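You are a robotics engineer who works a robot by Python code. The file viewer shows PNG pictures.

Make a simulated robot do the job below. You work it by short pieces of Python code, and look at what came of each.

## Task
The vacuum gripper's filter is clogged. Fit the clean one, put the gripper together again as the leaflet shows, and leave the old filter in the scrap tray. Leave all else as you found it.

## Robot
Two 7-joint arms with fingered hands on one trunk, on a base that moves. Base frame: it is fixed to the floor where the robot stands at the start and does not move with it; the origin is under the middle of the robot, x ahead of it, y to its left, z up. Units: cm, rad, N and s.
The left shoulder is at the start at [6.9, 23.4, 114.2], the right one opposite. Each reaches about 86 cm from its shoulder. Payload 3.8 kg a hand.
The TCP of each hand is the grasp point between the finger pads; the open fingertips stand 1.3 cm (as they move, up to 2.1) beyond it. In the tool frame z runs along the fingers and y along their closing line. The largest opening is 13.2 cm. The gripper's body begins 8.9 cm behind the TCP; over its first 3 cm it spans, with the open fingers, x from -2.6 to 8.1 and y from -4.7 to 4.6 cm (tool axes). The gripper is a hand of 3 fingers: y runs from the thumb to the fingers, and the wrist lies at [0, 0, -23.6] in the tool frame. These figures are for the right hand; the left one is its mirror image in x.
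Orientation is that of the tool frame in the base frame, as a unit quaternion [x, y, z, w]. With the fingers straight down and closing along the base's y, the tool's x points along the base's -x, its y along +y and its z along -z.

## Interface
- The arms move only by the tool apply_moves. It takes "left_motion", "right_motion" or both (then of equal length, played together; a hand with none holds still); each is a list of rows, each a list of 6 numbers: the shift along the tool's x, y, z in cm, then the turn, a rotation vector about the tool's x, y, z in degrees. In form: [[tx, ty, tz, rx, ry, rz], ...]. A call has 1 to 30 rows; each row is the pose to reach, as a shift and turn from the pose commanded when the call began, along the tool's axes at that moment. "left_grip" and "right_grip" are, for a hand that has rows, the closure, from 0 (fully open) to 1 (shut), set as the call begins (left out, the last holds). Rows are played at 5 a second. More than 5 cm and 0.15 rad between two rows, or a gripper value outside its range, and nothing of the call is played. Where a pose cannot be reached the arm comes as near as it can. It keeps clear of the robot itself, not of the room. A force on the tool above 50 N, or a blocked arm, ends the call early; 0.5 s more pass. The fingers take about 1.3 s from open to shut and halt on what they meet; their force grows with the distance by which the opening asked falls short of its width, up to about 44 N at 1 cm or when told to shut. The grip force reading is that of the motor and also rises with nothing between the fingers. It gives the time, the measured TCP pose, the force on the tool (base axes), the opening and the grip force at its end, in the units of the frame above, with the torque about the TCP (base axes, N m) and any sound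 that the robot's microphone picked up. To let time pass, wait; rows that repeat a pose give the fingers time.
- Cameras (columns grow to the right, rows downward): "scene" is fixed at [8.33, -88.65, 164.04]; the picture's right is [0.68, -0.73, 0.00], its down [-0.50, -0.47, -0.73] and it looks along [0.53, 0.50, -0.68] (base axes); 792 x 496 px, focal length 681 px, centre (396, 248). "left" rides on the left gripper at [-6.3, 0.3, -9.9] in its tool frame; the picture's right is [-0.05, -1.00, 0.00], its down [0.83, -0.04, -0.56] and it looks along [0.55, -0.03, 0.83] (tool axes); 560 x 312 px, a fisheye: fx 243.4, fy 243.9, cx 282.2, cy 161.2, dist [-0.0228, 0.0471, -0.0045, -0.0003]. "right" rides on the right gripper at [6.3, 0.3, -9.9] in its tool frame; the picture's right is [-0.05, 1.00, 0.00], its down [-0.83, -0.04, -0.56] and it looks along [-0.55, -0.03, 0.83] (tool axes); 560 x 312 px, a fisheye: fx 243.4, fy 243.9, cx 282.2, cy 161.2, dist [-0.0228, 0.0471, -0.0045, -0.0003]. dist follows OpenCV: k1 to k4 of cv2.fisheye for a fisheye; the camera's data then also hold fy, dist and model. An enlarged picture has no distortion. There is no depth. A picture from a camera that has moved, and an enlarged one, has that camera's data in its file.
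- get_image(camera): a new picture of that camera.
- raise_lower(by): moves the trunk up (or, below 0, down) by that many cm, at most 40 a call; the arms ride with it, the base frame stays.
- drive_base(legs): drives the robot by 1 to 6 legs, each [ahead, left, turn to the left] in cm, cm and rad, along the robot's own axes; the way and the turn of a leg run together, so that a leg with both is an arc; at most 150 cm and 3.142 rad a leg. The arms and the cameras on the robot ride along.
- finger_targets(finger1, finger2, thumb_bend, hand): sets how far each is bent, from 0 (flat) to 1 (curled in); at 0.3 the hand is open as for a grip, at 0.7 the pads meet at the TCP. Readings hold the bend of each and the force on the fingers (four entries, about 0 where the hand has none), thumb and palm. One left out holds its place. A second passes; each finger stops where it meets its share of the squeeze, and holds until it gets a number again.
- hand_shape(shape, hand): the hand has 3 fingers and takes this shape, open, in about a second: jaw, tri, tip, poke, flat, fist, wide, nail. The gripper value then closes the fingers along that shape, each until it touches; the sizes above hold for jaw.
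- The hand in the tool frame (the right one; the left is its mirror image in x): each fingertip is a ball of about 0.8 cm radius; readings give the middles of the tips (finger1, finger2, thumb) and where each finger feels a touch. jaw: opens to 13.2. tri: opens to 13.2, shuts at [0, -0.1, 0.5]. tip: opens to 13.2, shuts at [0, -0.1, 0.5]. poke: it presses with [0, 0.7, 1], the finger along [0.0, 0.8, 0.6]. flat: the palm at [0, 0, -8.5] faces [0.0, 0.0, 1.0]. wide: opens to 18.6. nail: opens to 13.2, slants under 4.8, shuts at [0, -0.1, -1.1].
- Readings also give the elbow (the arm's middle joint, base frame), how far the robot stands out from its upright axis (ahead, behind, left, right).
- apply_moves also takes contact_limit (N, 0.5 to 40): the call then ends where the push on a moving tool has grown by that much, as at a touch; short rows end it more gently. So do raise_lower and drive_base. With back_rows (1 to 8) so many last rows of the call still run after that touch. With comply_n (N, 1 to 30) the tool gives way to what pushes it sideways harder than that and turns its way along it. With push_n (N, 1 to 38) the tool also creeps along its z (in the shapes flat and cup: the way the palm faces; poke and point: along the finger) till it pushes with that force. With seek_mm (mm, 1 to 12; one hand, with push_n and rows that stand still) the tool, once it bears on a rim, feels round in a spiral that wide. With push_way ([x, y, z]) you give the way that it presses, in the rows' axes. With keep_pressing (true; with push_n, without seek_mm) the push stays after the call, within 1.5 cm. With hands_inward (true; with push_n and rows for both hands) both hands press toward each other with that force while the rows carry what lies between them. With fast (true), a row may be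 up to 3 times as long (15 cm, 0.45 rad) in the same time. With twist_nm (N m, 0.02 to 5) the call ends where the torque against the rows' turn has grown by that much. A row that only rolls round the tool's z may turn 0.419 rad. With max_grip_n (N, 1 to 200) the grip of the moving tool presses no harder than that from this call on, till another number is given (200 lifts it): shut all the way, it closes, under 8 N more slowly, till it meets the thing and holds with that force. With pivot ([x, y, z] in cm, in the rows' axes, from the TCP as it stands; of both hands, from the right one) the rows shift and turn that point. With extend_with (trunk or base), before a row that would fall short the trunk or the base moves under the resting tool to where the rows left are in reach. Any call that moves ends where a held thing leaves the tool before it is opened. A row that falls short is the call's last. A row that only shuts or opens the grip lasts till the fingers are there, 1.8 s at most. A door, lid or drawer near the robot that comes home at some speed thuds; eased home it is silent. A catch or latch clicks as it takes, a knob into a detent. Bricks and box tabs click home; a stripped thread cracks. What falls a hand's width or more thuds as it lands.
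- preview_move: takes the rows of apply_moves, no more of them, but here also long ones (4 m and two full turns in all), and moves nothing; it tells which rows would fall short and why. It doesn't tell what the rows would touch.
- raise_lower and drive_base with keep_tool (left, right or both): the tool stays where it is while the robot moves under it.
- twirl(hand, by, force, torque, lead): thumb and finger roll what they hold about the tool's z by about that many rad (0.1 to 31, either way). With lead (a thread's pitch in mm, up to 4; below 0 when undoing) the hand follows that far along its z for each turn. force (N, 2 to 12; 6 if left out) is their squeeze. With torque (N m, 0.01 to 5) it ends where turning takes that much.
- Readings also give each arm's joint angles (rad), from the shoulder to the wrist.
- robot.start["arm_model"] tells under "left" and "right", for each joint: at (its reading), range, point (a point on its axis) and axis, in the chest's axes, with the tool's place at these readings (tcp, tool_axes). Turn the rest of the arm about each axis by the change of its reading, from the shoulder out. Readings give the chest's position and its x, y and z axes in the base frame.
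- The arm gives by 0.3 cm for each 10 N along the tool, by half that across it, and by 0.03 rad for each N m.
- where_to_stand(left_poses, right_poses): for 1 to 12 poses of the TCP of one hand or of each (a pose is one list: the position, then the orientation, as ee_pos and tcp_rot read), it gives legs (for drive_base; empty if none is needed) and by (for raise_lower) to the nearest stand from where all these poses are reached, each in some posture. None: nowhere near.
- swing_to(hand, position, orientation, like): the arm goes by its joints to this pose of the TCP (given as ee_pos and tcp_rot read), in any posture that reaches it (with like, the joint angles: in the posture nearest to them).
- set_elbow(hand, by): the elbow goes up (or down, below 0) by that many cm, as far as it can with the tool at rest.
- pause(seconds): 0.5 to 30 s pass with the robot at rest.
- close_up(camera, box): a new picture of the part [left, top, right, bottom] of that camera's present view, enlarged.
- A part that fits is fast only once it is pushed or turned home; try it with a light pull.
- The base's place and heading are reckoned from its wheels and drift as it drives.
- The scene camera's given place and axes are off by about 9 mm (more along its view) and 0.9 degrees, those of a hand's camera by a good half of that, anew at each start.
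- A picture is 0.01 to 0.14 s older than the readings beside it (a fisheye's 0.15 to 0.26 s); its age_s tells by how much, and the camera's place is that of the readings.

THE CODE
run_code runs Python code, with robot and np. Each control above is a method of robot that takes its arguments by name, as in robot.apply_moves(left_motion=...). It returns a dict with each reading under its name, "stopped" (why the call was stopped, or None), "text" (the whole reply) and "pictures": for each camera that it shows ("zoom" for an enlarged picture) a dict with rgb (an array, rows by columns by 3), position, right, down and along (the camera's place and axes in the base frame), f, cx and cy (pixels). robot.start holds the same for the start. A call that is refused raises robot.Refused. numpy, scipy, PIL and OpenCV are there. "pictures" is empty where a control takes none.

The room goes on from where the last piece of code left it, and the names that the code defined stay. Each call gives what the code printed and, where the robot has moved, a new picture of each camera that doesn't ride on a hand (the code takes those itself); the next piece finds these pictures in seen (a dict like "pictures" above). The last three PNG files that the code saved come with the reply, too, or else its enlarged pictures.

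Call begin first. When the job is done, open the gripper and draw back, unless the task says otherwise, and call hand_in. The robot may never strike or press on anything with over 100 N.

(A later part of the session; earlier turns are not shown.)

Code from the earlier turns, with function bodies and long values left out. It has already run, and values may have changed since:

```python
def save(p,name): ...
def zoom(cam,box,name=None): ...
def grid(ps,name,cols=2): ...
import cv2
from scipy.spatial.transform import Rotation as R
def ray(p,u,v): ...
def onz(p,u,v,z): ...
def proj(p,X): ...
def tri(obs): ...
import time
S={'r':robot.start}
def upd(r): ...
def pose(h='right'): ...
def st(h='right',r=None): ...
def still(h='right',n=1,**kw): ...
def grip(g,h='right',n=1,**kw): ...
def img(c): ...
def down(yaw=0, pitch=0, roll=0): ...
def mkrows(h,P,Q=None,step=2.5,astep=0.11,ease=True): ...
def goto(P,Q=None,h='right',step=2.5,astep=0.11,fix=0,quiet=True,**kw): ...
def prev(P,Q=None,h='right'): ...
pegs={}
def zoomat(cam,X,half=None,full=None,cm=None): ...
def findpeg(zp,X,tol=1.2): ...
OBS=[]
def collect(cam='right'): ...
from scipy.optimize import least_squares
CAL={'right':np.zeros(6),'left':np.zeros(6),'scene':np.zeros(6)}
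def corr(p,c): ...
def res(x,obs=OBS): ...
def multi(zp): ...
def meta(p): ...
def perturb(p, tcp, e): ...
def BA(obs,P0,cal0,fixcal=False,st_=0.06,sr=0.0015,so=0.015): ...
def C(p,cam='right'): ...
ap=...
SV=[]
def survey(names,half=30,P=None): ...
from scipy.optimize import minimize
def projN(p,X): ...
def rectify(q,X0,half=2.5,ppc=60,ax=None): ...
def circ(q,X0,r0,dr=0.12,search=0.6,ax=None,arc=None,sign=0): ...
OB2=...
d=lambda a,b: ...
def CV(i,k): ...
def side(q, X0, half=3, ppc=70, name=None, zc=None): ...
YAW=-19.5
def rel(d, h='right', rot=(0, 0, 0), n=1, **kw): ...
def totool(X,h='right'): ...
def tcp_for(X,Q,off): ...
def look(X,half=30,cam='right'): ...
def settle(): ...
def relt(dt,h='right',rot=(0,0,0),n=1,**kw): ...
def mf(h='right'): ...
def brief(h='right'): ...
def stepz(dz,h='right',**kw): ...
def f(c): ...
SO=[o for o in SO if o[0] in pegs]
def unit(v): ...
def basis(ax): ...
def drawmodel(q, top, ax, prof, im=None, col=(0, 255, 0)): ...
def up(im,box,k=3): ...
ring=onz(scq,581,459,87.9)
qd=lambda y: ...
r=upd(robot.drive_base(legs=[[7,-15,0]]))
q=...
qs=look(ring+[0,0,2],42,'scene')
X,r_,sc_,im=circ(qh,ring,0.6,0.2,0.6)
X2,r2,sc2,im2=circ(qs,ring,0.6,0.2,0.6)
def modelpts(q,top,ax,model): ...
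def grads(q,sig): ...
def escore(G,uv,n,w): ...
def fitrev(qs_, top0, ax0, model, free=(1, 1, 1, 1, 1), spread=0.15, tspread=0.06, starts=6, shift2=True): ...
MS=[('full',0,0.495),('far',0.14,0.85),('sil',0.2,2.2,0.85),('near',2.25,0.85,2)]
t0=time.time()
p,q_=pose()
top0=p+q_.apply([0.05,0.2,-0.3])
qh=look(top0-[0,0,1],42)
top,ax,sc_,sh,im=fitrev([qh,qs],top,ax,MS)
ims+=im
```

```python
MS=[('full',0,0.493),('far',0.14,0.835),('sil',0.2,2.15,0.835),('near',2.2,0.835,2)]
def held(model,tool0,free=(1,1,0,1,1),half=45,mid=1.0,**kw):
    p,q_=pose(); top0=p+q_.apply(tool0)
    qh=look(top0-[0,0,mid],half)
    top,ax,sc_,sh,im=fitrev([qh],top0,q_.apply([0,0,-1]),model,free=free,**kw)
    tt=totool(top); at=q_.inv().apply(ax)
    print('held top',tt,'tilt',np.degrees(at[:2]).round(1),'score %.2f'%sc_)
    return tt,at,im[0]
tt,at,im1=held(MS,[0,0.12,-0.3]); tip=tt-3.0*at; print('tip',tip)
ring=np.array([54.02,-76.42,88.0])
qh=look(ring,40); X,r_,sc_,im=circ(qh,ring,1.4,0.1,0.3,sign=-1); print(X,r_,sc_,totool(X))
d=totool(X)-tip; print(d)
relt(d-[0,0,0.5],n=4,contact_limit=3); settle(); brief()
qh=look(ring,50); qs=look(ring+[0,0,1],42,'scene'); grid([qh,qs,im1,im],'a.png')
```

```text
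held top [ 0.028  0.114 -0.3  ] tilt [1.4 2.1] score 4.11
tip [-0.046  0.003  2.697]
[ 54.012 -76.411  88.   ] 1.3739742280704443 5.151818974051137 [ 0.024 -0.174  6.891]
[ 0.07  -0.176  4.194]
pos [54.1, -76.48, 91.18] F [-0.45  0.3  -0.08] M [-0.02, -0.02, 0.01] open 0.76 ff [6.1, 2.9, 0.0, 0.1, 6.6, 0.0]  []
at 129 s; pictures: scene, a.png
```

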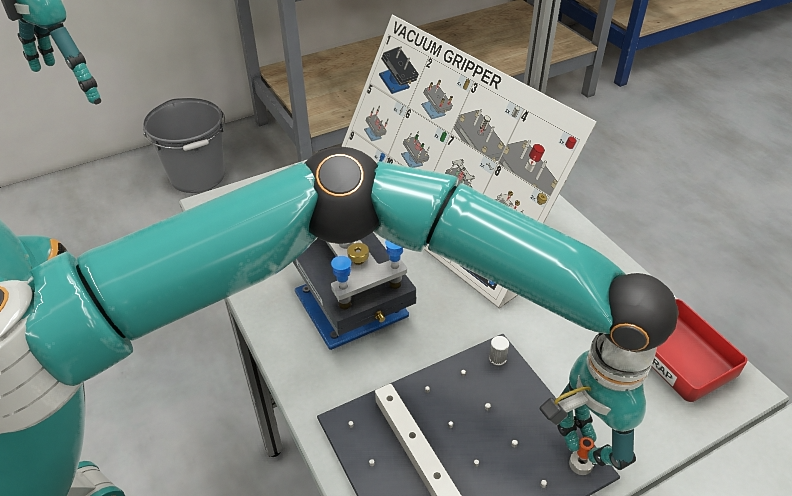

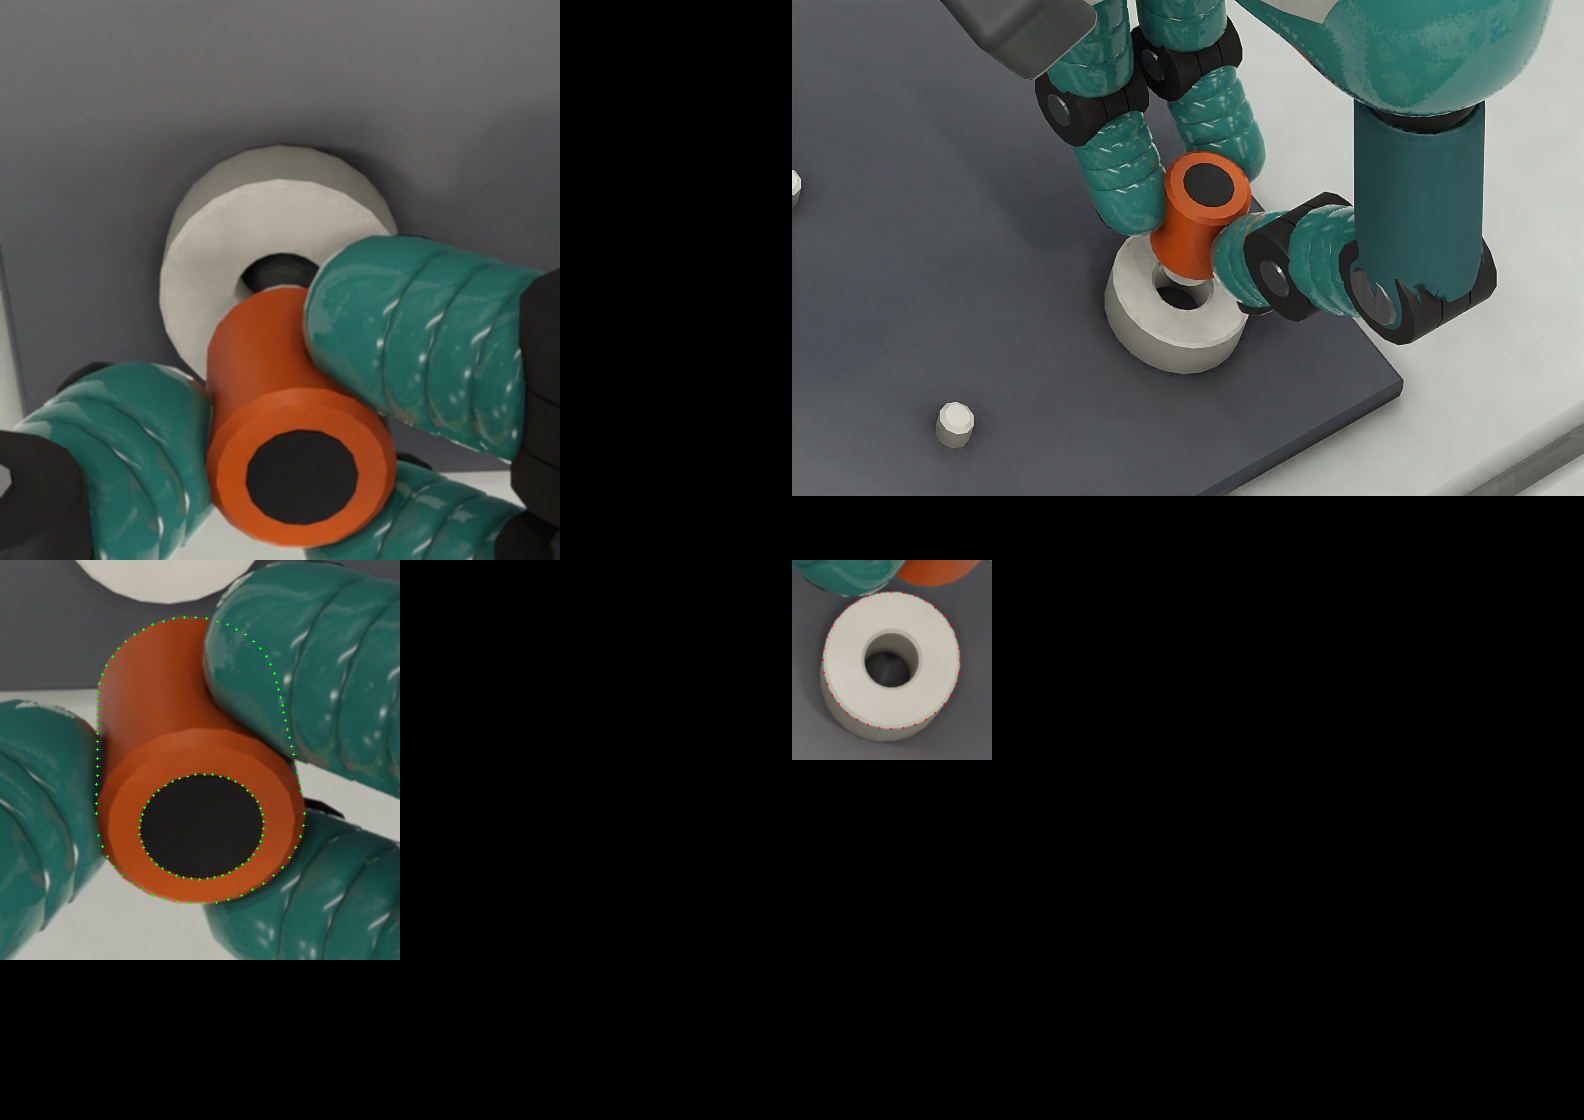

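```python
def press(maxd,fstop=2.5,step=0.2,h='right',lat=6):
    # go down in small steps till the upward force passes fstop
    d=0; 
    while d<maxd-1e-6:
        r=stepz(-step,h,contact_limit=max(fstop+3,6)); d+=step; F=mf(h)
        if r['stopped'] or F[2]>fstop or np.hypot(*F[:2])>lat: return True
    return False
X,r_,sc_,im=circ(look(ring,50),ring,1.374,0.02,0.2,sign=-1); print(totool(X)-tip,sc_)
press(1.8)
qh=look(ring+[0,0,1],50); qs=look(ring+[0,0,1],42,'scene'); grid([qh,qs],'a.png')
```

```text
[0.125 0.036 0.483] 2.9766799709230765
pos [54.06, -76.39, 90.97] F [ 0.13 -0.33 -0.15] M [-0.01, 0.01, 0.02] open 0.76 ff [6.2, 2.9, 0.1, 0.0, 6.7, 0.0]  []
pos [54.02, -76.5, 90.79] F [-0.12 -0.1  -0.43] M [-0.03, 0.0, 0.02] open 0.76 ff [6.1, 2.9, 0.1, 0.0, 6.6, 0.1]  []
pos [54.0, -76.45, 90.75] F [ 0.16  0.17 -0.13] M [-0.01, 0.03, 0.03] open 0.76 ff [6.1, 2.9, 0.0, 0.0, 6.5, 0.0]  []
pos [54.04, -76.35, 90.41] F [-0.1  -0.02 -0.05] M [-0.03, 0.0, 0.0] open 0.76 ff [6.2, 2.9, 0.1, 0.0, 6.5, 0.1]  []
pos [54.0, -76.36, 90.17] F [-0.12  0.   -0.42] M [-0.01, 0.0, 0.01] open 0.76 ff [6.1, 2.9, 0.0, 0.0, 6.6, 0.1]  []
pos [53.93, -76.43, 90.05] F [ 0.03  0.06 -0.19] M [0.01, -0.02, 0.01] open 0.76 ff [6.1, 2.9, 0.1, 0.1, 6.5, 0.1]  []
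pos [53.99, -76.43, 89.82] F [-0.13 -0.06  0.03] M [0.03, 0.0, -0.04] open 0.76 ff [6.1, 2.9, 0.0, 0.0, 6.6, 0.0]  []
pos [54.05, -76.38, 89.52] F [-0.12  0.01 -0.08] M [0.0, 0.01, 0.01] open 0.76 ff [6.0, 2.9, 0.0, 0.1, 6.7, 0.1]  []
pos [53.98, -76.46, 89.6] F [ 0.12 -0.51  3.3 ] M [0.06, 0.02, 0.03] open 0.8 ff [8.2, 4.4, 0.0, 0.0, 10.5, 0.0]  []
at 138 s; pictures: scene, a.png
```

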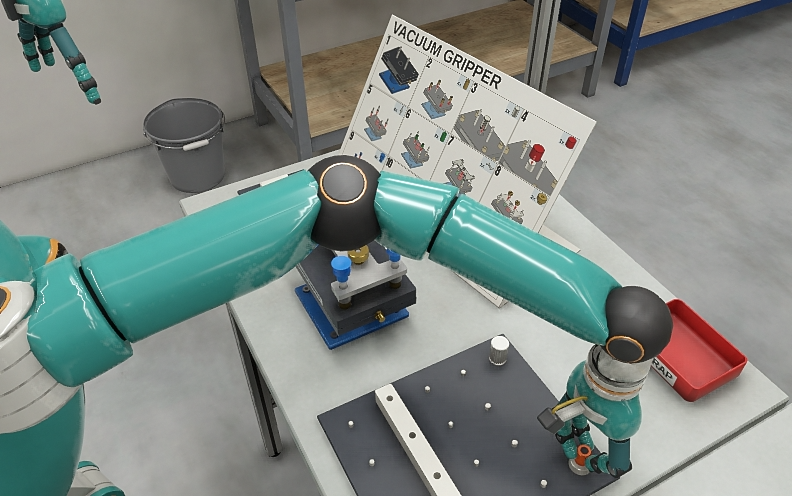

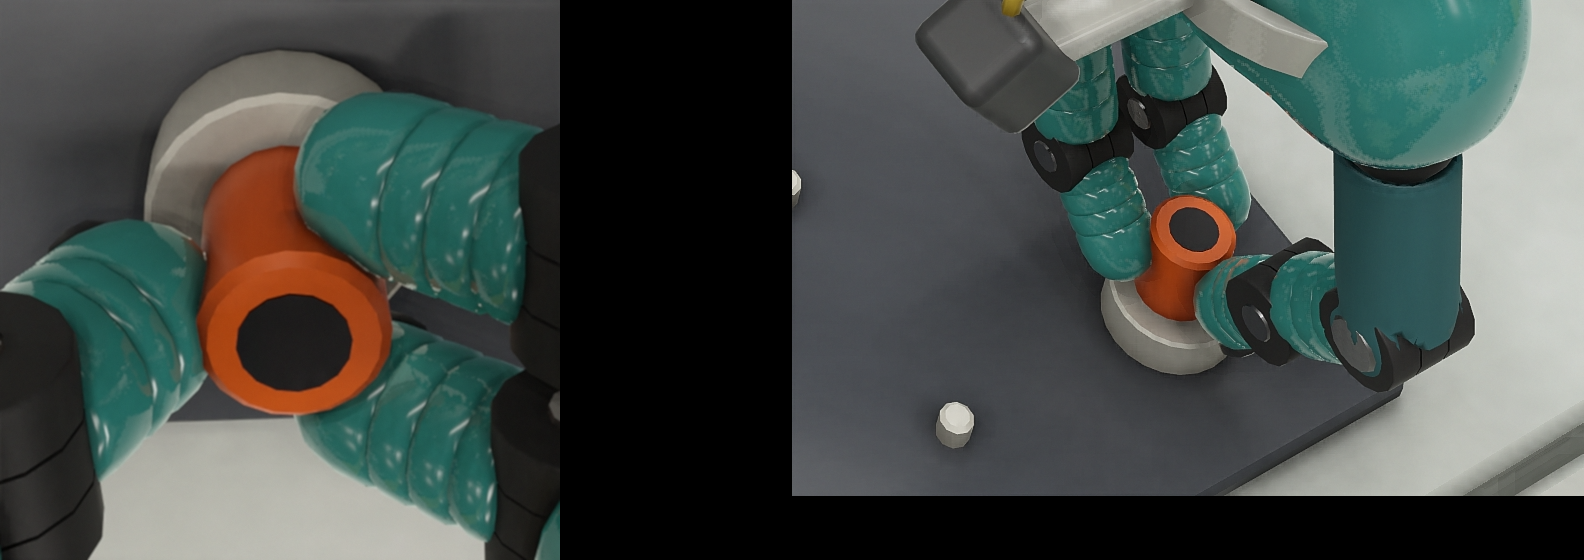

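```python
PARK={}
stepz(0.08)
grip(0.75); settle(); brief(); PARK['sens']=pose()
rel([0,0,4],n=3,contact_limit=5); settle()
qh=look([54,-76.4,89.2],40); X,r_,sc_,im=circ(qh,[54,-76.4,89.85],0.495,0.03,0.3); print(X,r_,sc_); PARK['sens_top']=X
goto([52,-68,109],down(YAW))
Q=down(YAW-90)
goto(tcp_for([*ap['cupNR'][:2],108],Q,[0,0.1,0]),Q); grip(0.65); settle()
q=look(ap['cupNR'],45); X,r_,sc_,im2=circ(q,ap['cupNR'],1.24,0.05,0.4); print(X-ap['cupNR'],r_,sc_,totool(X)); st()
grid([qh,q,img('right')],'a.png',3)
```

```text
pos [53.99, -76.45, 89.61] F [ 0.22 -0.26  2.83] M [0.01, 0.01, 0.03] open 0.79 ff [8.3, 4.4, 0.0, 0.0, 10.2, 0.1]  []
pos [53.9, -76.54, 89.49] F [0.35 0.   0.06] M [0.01, 0.02, 0.0] open 3.34 ff [0.0, 0.0, 0.0, 0.0, 0.1, 0.0]  []
[ 54.068 -76.502  89.85 ] 0.49835348170347415 5.335858952258355
[-0.072  0.062  0.   ] 1.2359310606394098 4.0049996458793435 [0.029 0.135 5.261]
t=150.0 right pos [48.28, -42.28, 108.13] yaw -109.5 zax [-0.     0.007 -1.   ] F [-0.4, 0.5, 0.2] M [0.0, -0.03, 0.0] open 4.63 gf 0.1 ff [0.0, 0.0, 0.0, 0.0, 0.1, 0.1] tips [[1.19, 3.09, 0.44], [-1.25, 3.09, 0.48], [0.0, -3.23, 0.35]]
at 150 s; pictures: scene, a.png
```

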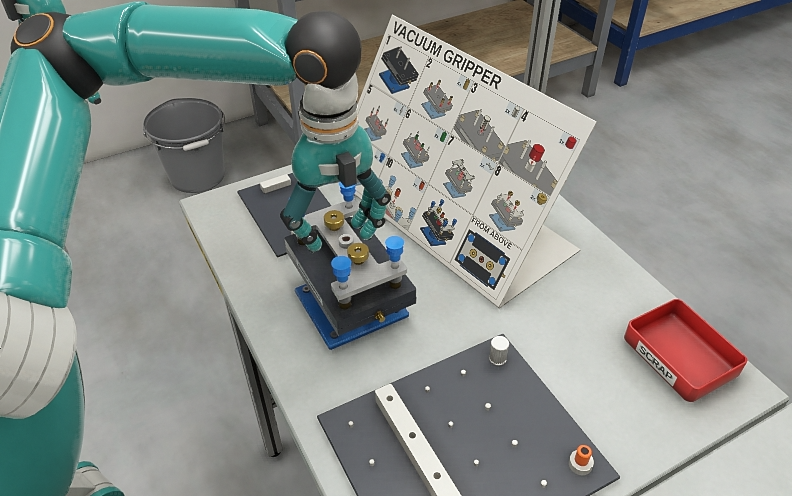

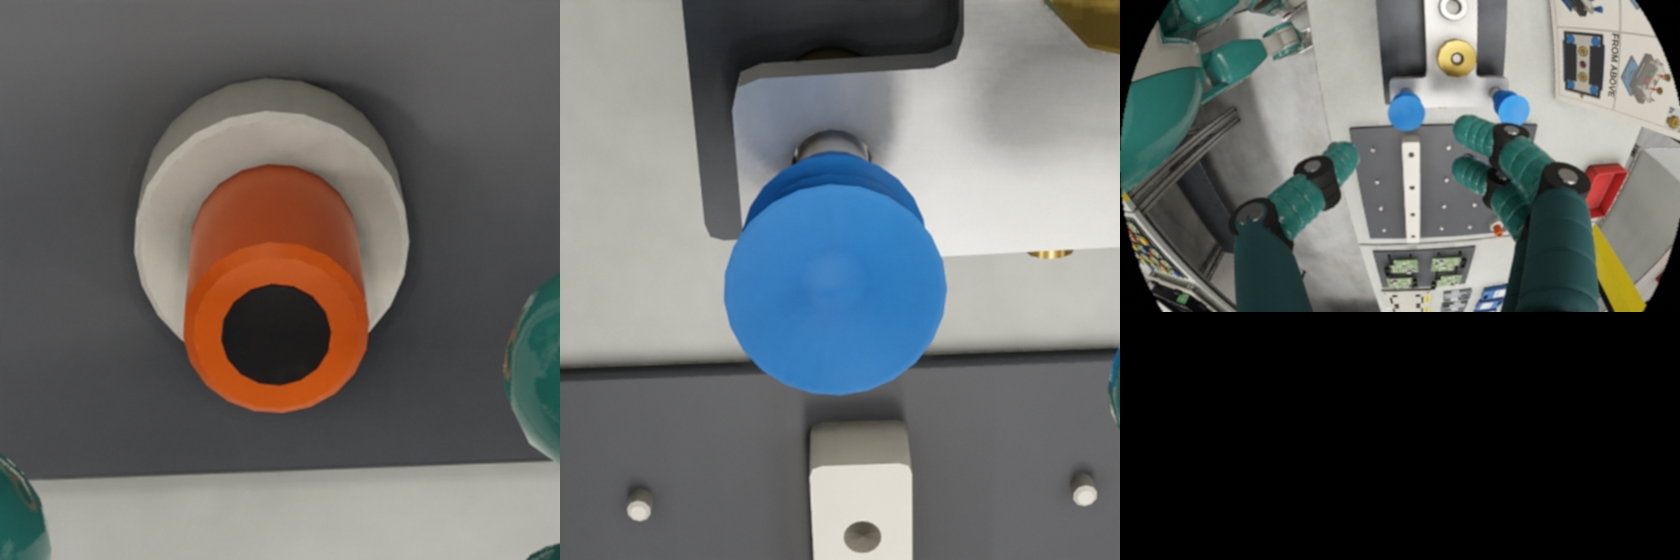

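```python
def centre_on(X0,r0,off,dr=0.04,search=0.4,half=45,sign=0):
    settle(); q=look(X0,half); X,r_,sc_,im=circ(q,X0,r0,dr,search,sign=sign)
    d=totool(X)-np.array(off); print('seen',X,'r %.3f score %.2f'%(r_,sc_),'to go',d); return d,im,sc_
def take_cup(X0,yaw,force=10,zoff=-0.67):
    Q=down(yaw); off=np.array([0,0.1,zoff])
    goto(tcp_for(X0,Q,off+[0,0,4.5]),Q)
    d,im,sc_=centre_on(X0,1.24,off); assert sc_>2.5
    r=relt(d-[0,0,0.6],n=4,contact_limit=4); assert not r['stopped']
    d,im,sc_=centre_on(X0,1.24,off); assert sc_>2.5
    r=relt(d,n=2,contact_limit=4); assert not r['stopped']
    grip(1.0,max_grip_n=force); still(n=5); brief(); print(S['r']['right_fingertips'],S['r'].get('right_touch'))
    return im
goto(tcp_for([*ap['cupNR'][:2],108],down(YAW),[0,0.1,0]),down(YAW))
im=take_cup(ap['cupNR'],YAW)
for i in range(5):
    r=stepz(0.2,contact_limit=12)
    if r['stopped']: break
grid([look(pose()[0]-[0,0,1],60),look(ap['cupNR'],42,'scene')],'a.png')
```

```text
seen [ 48.505 -42.368 102.869] r 1.246 score 4.06 to go [-0.095 -0.044  4.641]
seen [ 48.559 -42.216 102.869] r 1.240 score 4.30 to go [-0.026  0.211  0.581]
pos [48.58, -42.33, 102.26] F [ 0.08 -0.1  -0.07] M [0.03, 0.03, 0.0] open 1.25 ff [5.0, 3.6, 0.1, 0.1, 8.7, 0.1]  []
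[[1.18, 1.55, 0.59], [-1.24, 1.06, 0.52], [-0.04, -1.74, 0.42]] [[0.79, 0.95, 0.52], [-0.67, 0.73, 0.43], [0.05, -1.06, 0.39]]
pos [48.59, -42.22, 102.42] F [-0.23 -0.15 -0.1 ] M [0.0, 0.0, 0.01] open 1.22 ff [5.0, 3.6, 0.1, 0.0, 8.8, 0.0]  []
pos [48.47, -42.29, 102.63] F [-0.31 -0.19 -0.95] M [0.0, 0.02, -0.01] open 1.22 ff [4.9, 3.6, 0.1, 0.1, 8.8, 0.1]  []
pos [48.49, -42.33, 102.68] F [ 0.08 -0.51 -4.11] M [-0.04, 0.03, -0.03] open 1.24 ff [5.7, 3.6, 0.1, 0.0, 9.4, 0.0]  []
pos [48.65, -42.35, 102.94] F [ 0.07 -0.43 -2.75] M [0.01, 0.04, 0.01] open 1.22 ff [5.8, 4.2, 0.0, 0.1, 9.0, 0.1]  ['heard: pop']
pos [48.64, -42.28, 103.21] F [ 0.13 -0.01  0.24] M [0.0, -0.01, -0.02] open 1.22 ff [6.0, 4.1, 0.0, 0.0, 9.1, 0.0]  []
at 166 s; pictures: scene, a.png
```

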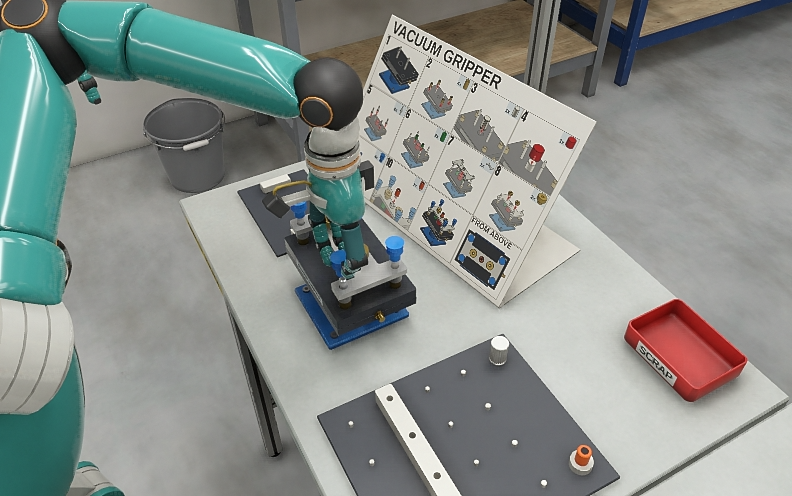

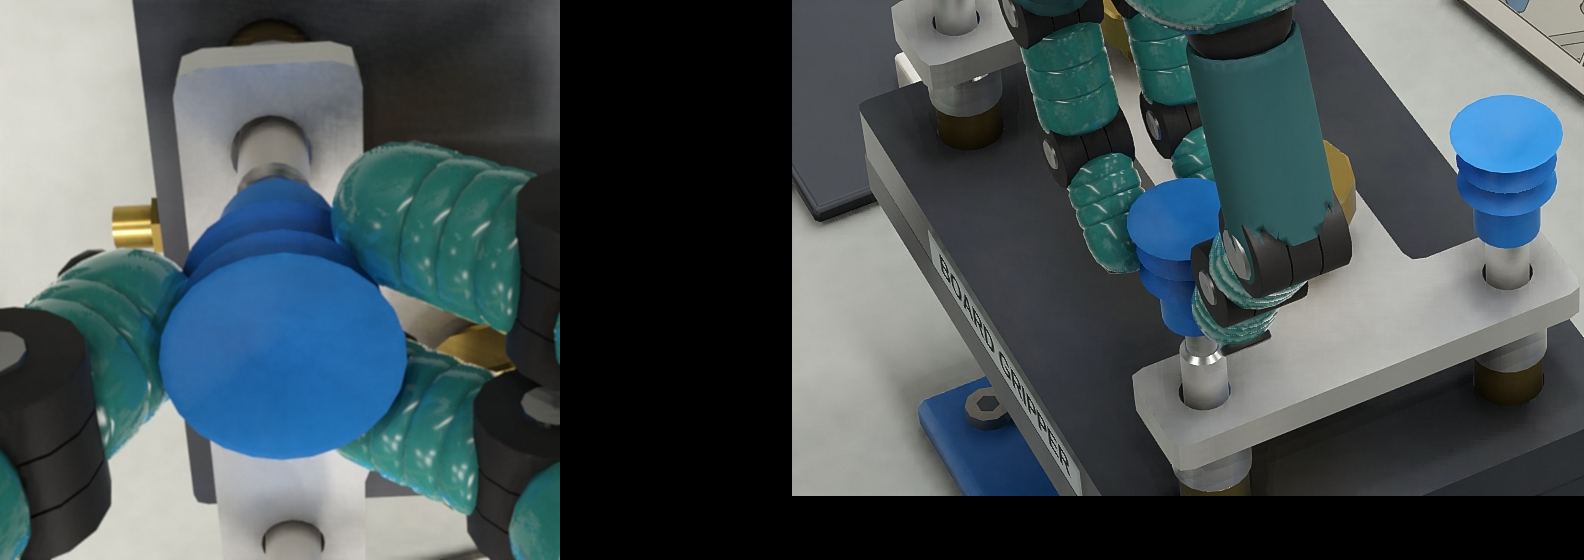

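```python
def tipcentre(h='right'):
    T=np.array(S['r'][h+'_fingertips'])[:,:2]; A=2*(T[1:]-T[0]); b=(T[1:]**2).sum(1)-(T[0]**2).sum(); c=np.linalg.solve(A,b); return c,np.linalg.norm(T[0]-c)-0.8
rel([0,0,1.2],n=3,contact_limit=5); brief(); rel([0,0,3],n=2); settle(); brief(); print(tipcentre(),S['r'].get('right_touch'))
MC=[('full',0,1.24,2),('near',0.78,1.1),('near',1.48,1.1),('near',3.0,0.745,2)]
ims=[]
for i,k in ((0,'cupFL'),(1,'cupNR'),(3,'cupFR')):
    top,ax,sc_,sh,im=fitrev([CV(i,k)],ap[k],[0,0,1],MC,starts=3); print(top-ap[k],np.degrees(ax[:2]),sc_); ims+=im
tt,at,im1=held(MC,[0,0.1,-0.67],half=55,starts=3); tt,at,im2=held(MC,[0,0.1,-0.67],free=(1,1,1,1,1),half=55,starts=3)
qs=look(ap['cupNR'],42,'scene')
grid(ims+[im1,im2],'a.png',3); save(qs,'b.png')
```

```text
pos [48.53, -42.26, 104.33] F [-1.8 -0.2 -0.1] M [-0.03, 0.0, -0.01] open 1.22 ff [5.9, 4.2, 0.0, 0.0, 9.0, 0.0]  []
pos [48.56, -42.45, 107.44] F [0.3  0.28 0.27] M [0.01, 0.03, 0.0] open 1.21 ff [6.1, 4.1, 0.1, 0.0, 8.8, 0.0]  []
(array([ 0.13, -0.01]), np.float64(0.9383325343558406)) [[0.85, 0.97, 0.48], [-0.78, 0.69, 0.4], [0.05, -1.05, 0.47]]
[ 0.182  0.012 -0.212] [-1.821 -0.107] 3.8415995877932647
[ 0.222 -0.247 -0.207] [-1.268  1.303] 3.466349109225737
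[ 0.014 -0.195 -0.207] [-0.336  1.903] 4.1194392805947055
held top [ 0.199  0.127 -0.67 ] tilt [2.2 1.2] score 3.75
held top [ 0.136  0.121 -0.546] tilt [2.1 1.1] score 4.29
at 169 s; pictures: scene, a.png, b.png
```

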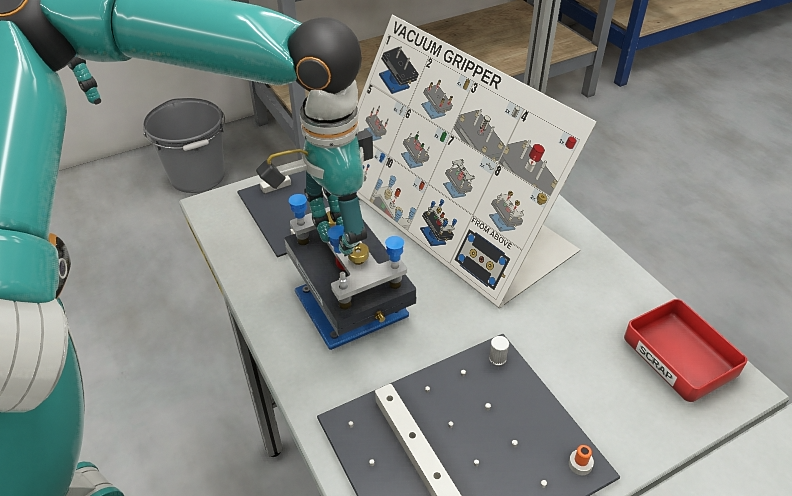

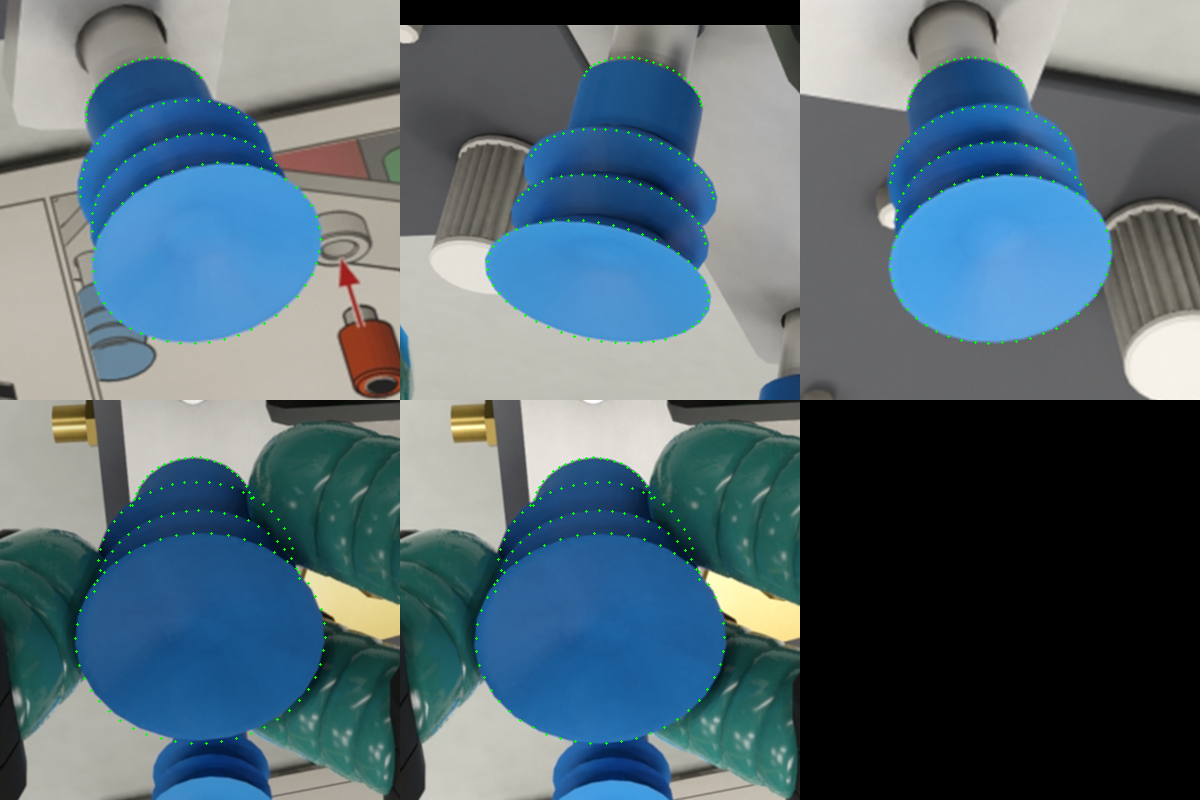

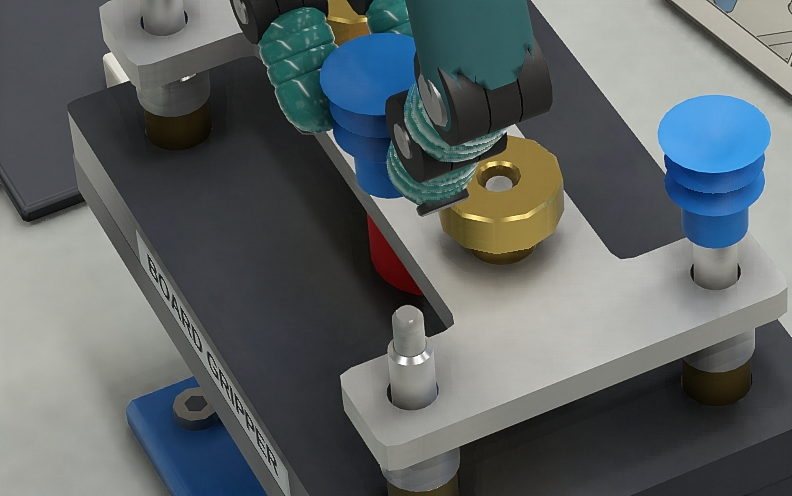

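```python
MC=[('full',0,1.235,2),('near',0.78,1.09),('near',1.48,1.09),('near',3.0,0.74,2)]
PZ=87.28; MY=25.5
def seepeg(k):
    X0=np.r_[pegs[k][:2],PZ]; q=look(X0,26); uv=findpeg(q,X0,0.6); assert uv is not None
    return onz(q,*uv,PZ),q
def to_peg(k,model,tool0,length,yaw=MY,hover=4.0,ztravel=108,half=55):
    Q=down(yaw); X0=np.r_[pegs[k][:2],PZ]
    p=pose()[0]
    if p[2]<ztravel-1: goto([p[0],p[1],ztravel])
    goto([X0[0],X0[1],max(ztravel-4,100)] if p[1]<-50 else [X0[0],X0[1],ztravel],Q)
    goto(tcp_for(X0,Q,[0,0,tool0[2]+length+hover]),Q); settle()
    tt,at,im1=held(model,tool0,half=half,starts=3); bot=tt-length*at
    X,q=seepeg(k); d=totool(X)-bot; print('bottom',bot,'peg',X-X0,'d',d)
    relt(d-[0,0,1.6],n=3,contact_limit=3); settle()
    X,q=seepeg(k); d=totool(X)-bot; print('peg',X-X0,'d',d)
    return d,bot,im1,q
d,bot,im1,q=to_peg('C0',MC,[0.1,0.1,-0.62],3.0)
grid([im1,q,img('right'),look(pegs['C0']+[0,0,2],42,'scene')],'a.png')
```

```text
held top [ 0.001  0.174 -0.62 ] tilt [1.8 1. ] score 3.03
bottom [-0.092  0.121  2.378] peg [-0.103  0.151  0.   ] d [-0.191  0.044  4.052]
peg [-0.115 -0.077  0.   ] d [ 0.272 -0.228  1.581]
at 175 s; pictures: scene, a.png
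```

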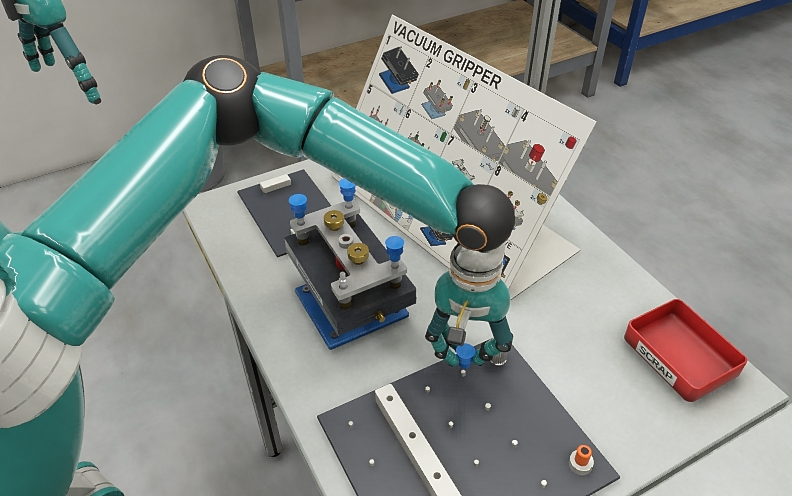

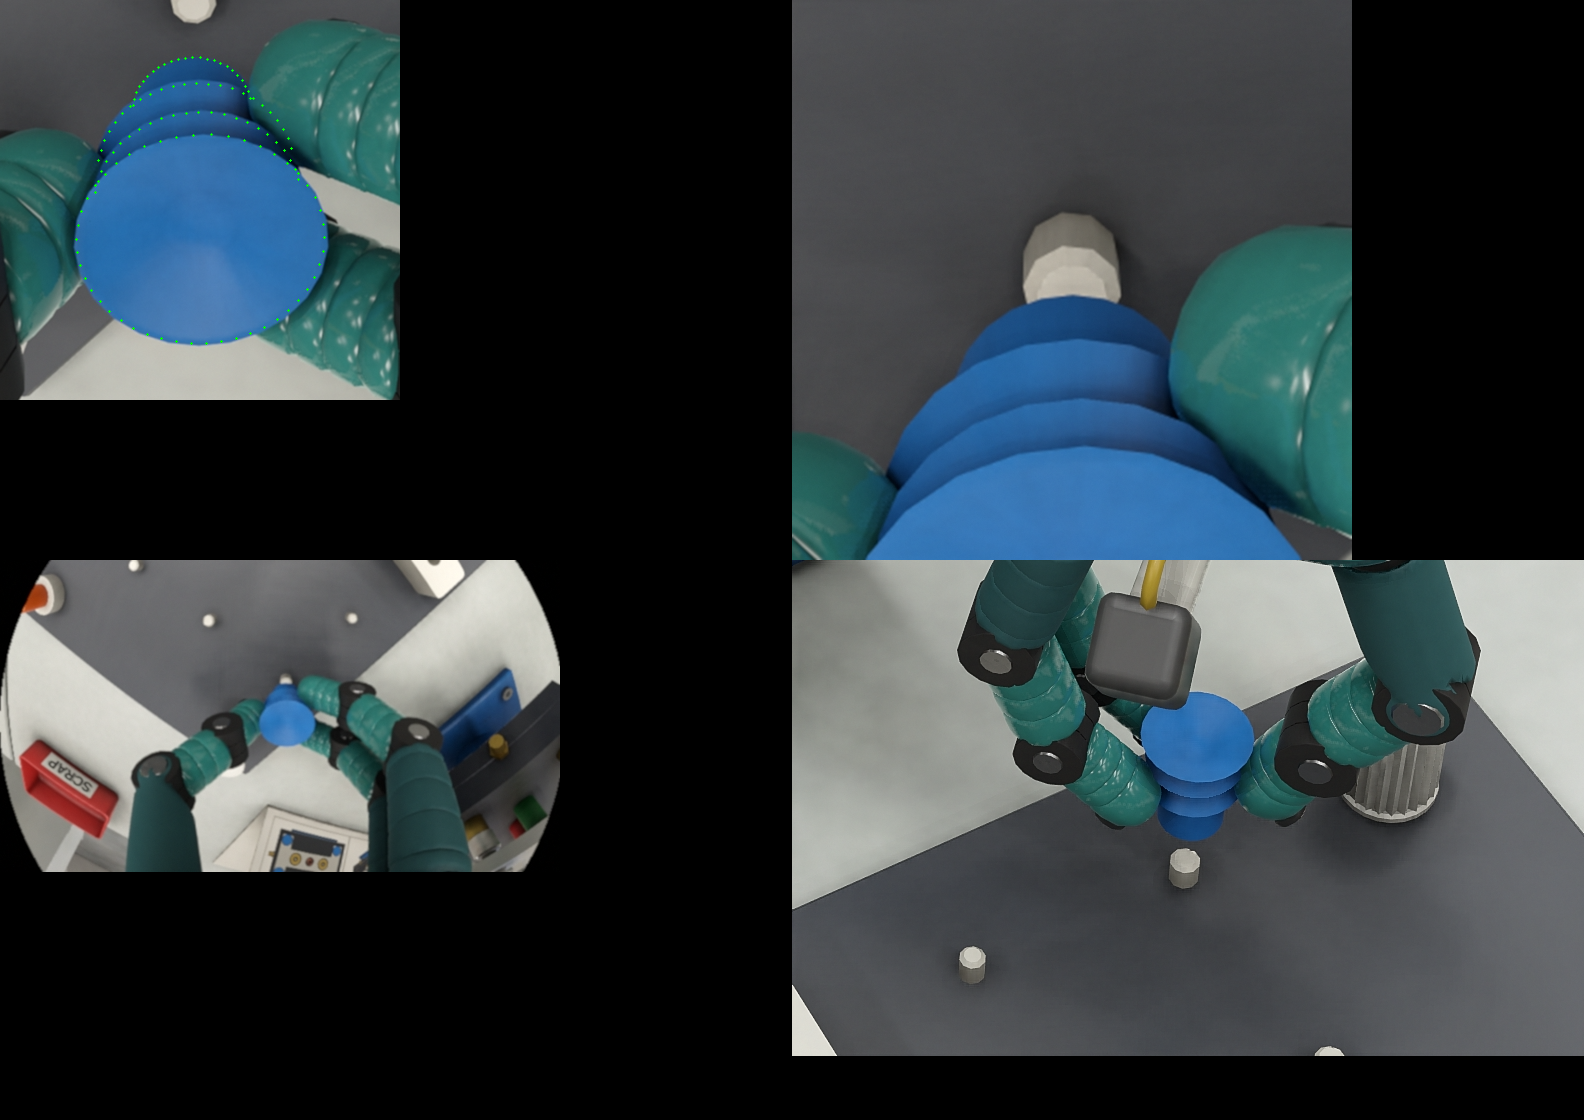

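```python
seenT=set()
for k,m,uv,ps,t in OBS+OB2:
    if t in seenT: continue
    seenT.add(t); print(t,ps[1].inv().apply(m['position']-ps[0]),ps[1].inv().apply(m['along']),ps[1].inv().apply(m['right']))
m=img('right'); p,q_=pose(); print('now',q_.inv().apply(m['position']-p),q_.inv().apply(m['along']))
tt,at,im1=held(MC,[0.1,0.1,-0.62],half=55,starts=3); print(tipcentre(),S['r'].get('right_touch'))
```

```text
37.0 [  6.188   0.299 -10.035] [-0.558 -0.027  0.829] [-0.052  0.999 -0.002]
38.7 [ 6.227  0.327 -9.928] [-0.554 -0.024  0.832] [-0.047  0.999 -0.002]
41.2 [  6.234   0.313 -10.136] [-0.554 -0.029  0.832] [-0.052  0.999  0.001]
43.6 [  6.176   0.366 -10.059] [-0.553 -0.028  0.832] [-0.052  0.999 -0.001]
46.3 [ 6.28   0.272 -9.826] [-0.552 -0.028  0.833] [-0.052  0.999 -0.   ]
48.9 [  6.268   0.442 -10.016] [-0.555 -0.028  0.832] [-0.053  0.999 -0.001]
51.4 [ 6.123  0.297 -9.956] [-0.557 -0.028  0.83 ] [-0.051  0.999 -0.001]
53.8 [ 6.269  0.333 -9.999] [-0.555 -0.027  0.832] [-0.051  0.999 -0.001]
57.8 [ 6.249  0.347 -9.856] [-0.553 -0.028  0.833] [-0.052  0.999 -0.001]
59.8 [  6.283   0.362 -10.015] [-0.554 -0.029  0.832] [-0.053  0.999 -0.001]
61.6 [ 6.25   0.445 -9.858] [-0.557 -0.032  0.83 ] [-0.054  0.999  0.002]
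85.0 [ 6.256  0.365 -9.894] [-0.554 -0.032  0.832] [-0.055  0.998  0.002]
86.6 [ 6.292  0.176 -9.988] [-0.552 -0.03   0.833] [-0.053  0.999  0.   ]
91.1 [ 6.274  0.265 -9.901] [-0.554 -0.026  0.832] [-0.05   0.999 -0.002]
96.8 [ 6.295  0.283 -9.908] [-0.554 -0.028  0.832] [-0.053  0.999 -0.001]
now [ 6.267  0.172 -9.952] [-0.553 -0.027  0.833]
held top [ 0.09  -0.101 -0.62 ] tilt [1.4 0.9] score 3.42
(array([ 0.112, -0.018]), np.float64(0.9290444996186711)) [[0.84, 0.99, 0.46], [-0.67, 0.71, 0.37], [0.18, -1.07, 0.44]]
at 175 s; pictures: 509_zoom.png
```

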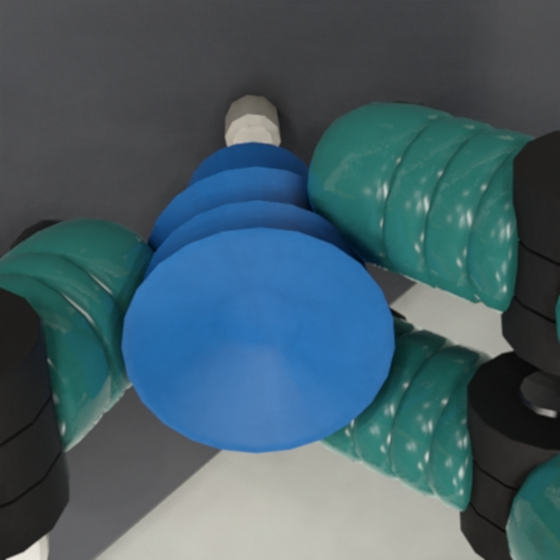

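```python
L=[];seenT=set()
def camR(m):
    U,_,Vt=np.linalg.svd(np.c_[m['right'],m['down'],m['along']]); return R.from_matrix(U@Vt)
for k,m,uv,ps,t in OBS+OB2:
    if t in seenT: continue
    seenT.add(t); L.append((ps[1].inv().apply(m['position']-ps[0]),ps[1].inv()*camR(m)))
MP=np.mean([l[0] for l in L],0); MR=R.concatenate([l[1] for l in L]).mean(); print(MP,MR.as_matrix().T)
MOUNT={'right':(MP,MR)}
def fuse(m,ps,cam='right'):
    MP,MR=MOUNT[cam]
    Rt2=camR(m)*MR.inv(); Rt=R.concatenate([Rt2,ps[1]]).mean()
    p=((np.array(m['position'])-Rt.apply(MP))+ps[0])/2
    q=dict(m); q['position']=p+Rt.apply(MP); q['right'],q['down'],q['along']=(Rt*MR).as_matrix().T; q['tcp']=p; q['Rt']=Rt
    return q
OF=[(k,fuse(m,ps),uv,ps,t) for k,m,uv,ps,t in OBS+OB2]
allP=dict(pegs); allP.update(ap)
c,Pn,E,rr,sd=BA(OF,allP,CAL['right'],st_=0.043,sr=0.001,so=0.006)
print(c[:3],np.degrees(c[3:]),'sd',sd[:9],'rms',rr.std(),'was',CAL['right'][:3])
for k in ('B0','C0','C3','A0','cupNL','cupFR','sens','nutL'): print(k,Pn[k],Pn[k]-allP[k])
d_=lambda a,b:round(np.linalg.norm(Pn[a]-Pn[b]),3)
print(d_('B0','B3')/3,d_('cupNL','cupNR'),d_('cupFL','cupFR'),d_('cupNL','cupFL'),d_('nutL','nutR'))
print(np.array(list(E.values())).std(0))
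```

```text
[ 6.244  0.326 -9.958] [[-0.052  0.999 -0.001]
 [-0.831 -0.044 -0.555]
 [-0.554 -0.028  0.832]]
[-0.108 -0.2    0.259] [-0.15  -0.443  0.214] sd [0.025 0.04  0.07  0.001 0.001 0.002 0.028 0.03  0.08 ] rms 0.00549281709945973 was [-0.109 -0.202  0.258]
B0 [ 49.906 -55.732  87.354] [ 0.001 -0.001 -0.001]
C0 [ 55.128 -57.661  87.343] [ 0.002 -0.001 -0.004]
C3 [ 48.906 -74.43   87.353] [-0.004 -0.002 -0.007]
A0 [ 39.467 -51.864  87.358] [0.001 0.    0.014]
cupNL [ 53.161 -29.149 102.904] [0.007 0.007 0.014]
cupFR [ 55.644 -44.837 102.882] [0.005 0.018 0.018]
sens [ 54.403 -36.989 101.691] [0.006 0.013 0.022]
nutL [ 55.671 -33.418 100.673] [0.004 0.01  0.022]
5.957666666666667 13.969 13.958 7.57 7.584
[0.029 0.027 0.032 0.001 0.001 0.001]
at 175 s; pictures: none, as the robot has not moved
```

```python
def BA2(obs,P0,cal0,st_=0.043,sr=0.001,so=0.006,extra=None,iters=4):
    ks=list(P0); ts=sorted(set(o[4] for o in obs)); nk=len(ks)
    def f(x):
        out=[]; E=x[6+3*nk:].reshape(-1,6); cache={}
        for k,m,uv,ps,t in obs:
            i=ks.index(k); X=x[6+3*i:9+3*i]
            if t not in cache: cache[t]=corr(perturb(m,ps[0],E[ts.index(t)]),x[:6])
            q=dict(cache[t]); q['f']=m['f'];q['cx']=m['cx'];q['cy']=m['cy']
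            out+=list((proj(q,X)-uv)/q['f']*np.linalg.norm(P0[k]-m['position'])/(so if k[:3]!='nut' else 0.05))
        Pn={k:x[6+3*i:9+3*i] for i,k in enumerate(ks)}
        return np.r_[out,(E/np.array([st_]*3+[sr]*3)).ravel(),x[:6]/np.array([.4]*3+[.008]*3),extra(Pn) if extra else []]
    x=np.r_[cal0,np.concatenate([P0[k] for k in ks]),np.zeros(6*len(ts))]
    for it in range(iters):
        r0=f(x); J=np.stack([(f(x+1e-5*e)-r0)/1e-5 for e in np.eye(len(x))],1); dx=np.linalg.lstsq(J,-r0,rcond=None)[0]; x=x+dx
    r0=f(x); cov=np.linalg.inv(J.T@J); print('cost',(r0**2).sum(),'n',len(r0),'prior',(r0[2*len(obs):]**2).sum())
    return x[:6],{k:x[6+3*i:9+3*i] for i,k in enumerate(ks)},dict(zip(ts,x[6+3*nk:].reshape(-1,6))),np.sqrt(np.diag(cov))
D=lambda P,a,b:np.linalg.norm(P[a]-P[b])
for ex in (None,lambda P:[(D(P,'B0','B3')-18)/0.005,(D(P,'cupNL','cupNR')-14)/0.01,(D(P,'cupFL','cupFR')-14)/0.01]):
    c,Pn,E,sd=BA2(OF,allP,CAL['right'],extra=ex)
    print(c[:3],np.degrees(c[3:]),'sd',sd[:9])
    for k in ('B0','C3','A0','cupNL','cupFR','sens','nutL'): print(k,Pn[k],Pn[k]-allP[k])
    print(d_('B0','B3')/3,d_('cupNL','cupNR'),d_('cupFL','cupFR'),d_('cupNL','cupFL'),d_('nutL','nutR'))
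```

```text
cost 94.74123897531247 n 360 prior 53.9993180847183
[-0.093 -0.223  0.265] [-0.143 -0.457  0.238] sd [0.023 0.038 0.066 0.001 0.001 0.001 0.027 0.028 0.075]
B0 [ 49.924 -55.701  87.277] [ 0.02   0.03  -0.077]
C3 [ 48.913 -74.445  87.273] [ 0.002 -0.018 -0.087]
A0 [ 39.462 -51.816  87.265] [-0.005  0.049 -0.078]
cupNL [ 53.161 -29.117 102.94 ] [0.007 0.039 0.051]
cupFR [ 55.632 -44.773 102.917] [-0.006  0.083  0.053]
sens [ 54.397 -36.941 101.726] [0.    0.061 0.058]
nutL [ 55.666 -33.377 100.711] [-0.001  0.051  0.061]
5.9736666666666665 13.934 13.932 7.562 7.573
cost 96.91392900258467 n 363 prior 55.66871705380273
[-0.099 -0.228  0.2  ] [-0.143 -0.459  0.24 ] sd [0.023 0.037 0.049 0.001 0.001 0.001 0.022 0.02  0.06 ]
B0 [ 49.941 -55.672  87.234] [ 0.036  0.059 -0.121]
C3 [ 48.924 -74.498  87.23 ] [ 0.013 -0.071 -0.13 ]
A0 [ 39.432 -51.77   87.222] [-0.034  0.095 -0.121]
cupNL [ 53.163 -29.089 102.909] [0.008 0.067 0.019]
cupFR [ 55.646 -44.819 102.884] [0.007 0.036 0.021]
sens [ 54.405 -36.95  101.688] [0.008 0.052 0.02 ]
nutL [ 55.68  -33.369 100.669] [0.013 0.059 0.018]
6.0 14.0 13.999 7.598 7.609
at 175 s; pictures: none, as the robot has not moved
```

```python
CAL['right']=c
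for k in pegs: pegs[k]=Pn[k]
for k in ap: ap[k]=Pn[k]
EV=E; PZ=87.23
def CV(i,k): 
    d,ps,t,full=SV[i]; return C(perturb(fuse(d[k] if k else full,ps),ps[0],EV[t]))
SO=[(k,m,uv,Pn[k]) for k,m,uv,X in SO]
s=least_squares(f,CAL['scene'],loss='soft_l1'); print((s.fun[:-6].reshape(-1,2)*0.04).T); CAL['scene']=s.x
CUR={}
def look(X,half=30,cam='right'):
    full=img(cam); fq=C(full,cam); u,v=proj(fq,X); H,W=full['rgb'].shape[:2]
    hw=half if cam!='scene' else half*1.6
    l=float(np.clip(u-hw,0,W-2*hw)); t=float(np.clip(v-half,0,H-2*half))
    zp=zoom(cam,[int(l),int(t),int(l+2*hw),int(t+2*half)])
    if cam in MOUNT:
        zp=fuse(zp,pose(cam),cam); CUR[cam]=(zp['tcp'],zp['Rt'])
    return C(zp,cam)
def totool(X,h='right'):
    p,q=CUR[h]; return q.inv().apply(np.array(X)-p)
def held(model,tool0,free=(1,1,0,1,1),half=45,mid=1.0,**kw):
    p,q_=pose(); qh=look(p+q_.apply(tool0)-[0,0,mid],half); p,q_=CUR['right']; top0=p+q_.apply(tool0)
    top,ax,sc_,sh,im=fitrev([qh],top0,q_.apply([0,0,-1]),model,free=free,**kw)
    tt=totool(top); at=q_.inv().apply(ax)
    print('held top',tt,'tilt',np.degrees(at[:2]).round(1),'score %.2f'%sc_)
    return tt,at,im[0]
relt([0,0,-1.0],n=2); settle()
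tt,at,im1=held(MC,[0.1,0.1,-0.62],half=55,starts=3); bot=tt-3*at
tt,at,im1=held(MC,[0.1,0.1,-0.62],half=55,starts=3,free=(1,1,1,1,1))
X,q=seepeg('C0'); d=totool(X)-bot; print('bottom',bot,'peg',X-pegs['C0'],'d',d)
relt([d[0],d[1],0]); settle(); X,q=seepeg('C0'); d=totool(X)-bot; print('peg',X-pegs['C0'],'d',d)
relt(d-[0,0,0.3],n=4,contact_limit=3); press(1.4)
grid([look(pegs['C0']+[0,0,1],50),look(pegs['C0']+[0,0,2],42,'scene')],'a.png')
```

```text
[[ 0.001  0.003  0.006  0.007  0.011  0.016 -0.019 -0.02  -0.003 -0.    -0.004]
 [-0.005 -0.005 -0.005  0.005  0.005  0.005 -0.021 -0.012 -0.     0.025  0.011]]
held top [ 0.071  0.039 -0.62 ] tilt [1.4 0.8] score 2.94
held top [ 0.141  0.054 -0.737] tilt [1.3 1.4] score 3.39
bottom [-0.    -0.004  2.379] peg [-0.188  0.014  0.002] d [0.034 0.042 2.618]
peg [-0.147  0.072  0.002] d [0.004 0.043 2.643]
pos [55.13, -57.58, 89.71] F [ 0.    0.02 -0.22] M [0.06, -0.02, 0.03] open 1.23 ff [7.3, 4.0, 0.0, 0.1, 9.4, 0.0]  []
pos [55.09, -57.46, 89.55] F [-0.08  0.01 -0.17] M [0.0, 0.02, -0.02] open 1.23 ff [7.6, 4.1, 0.0, 0.0, 9.7, 0.0]  []
pos [55.21, -57.46, 89.35] F [0.3  0.55 1.37] M [-0.03, -0.04, -0.02] open 1.23 ff [7.8, 4.0, 0.1, 0.0, 10.3, 0.1]  []
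pos [55.11, -57.71, 89.39] F [0.87 0.29 3.66] M [0.01, -0.01, -0.01] open 1.25 ff [7.7, 4.3, 0.0, 0.0, 10.5, 0.0]  []
at 183 s; pictures: scene, a.png
```

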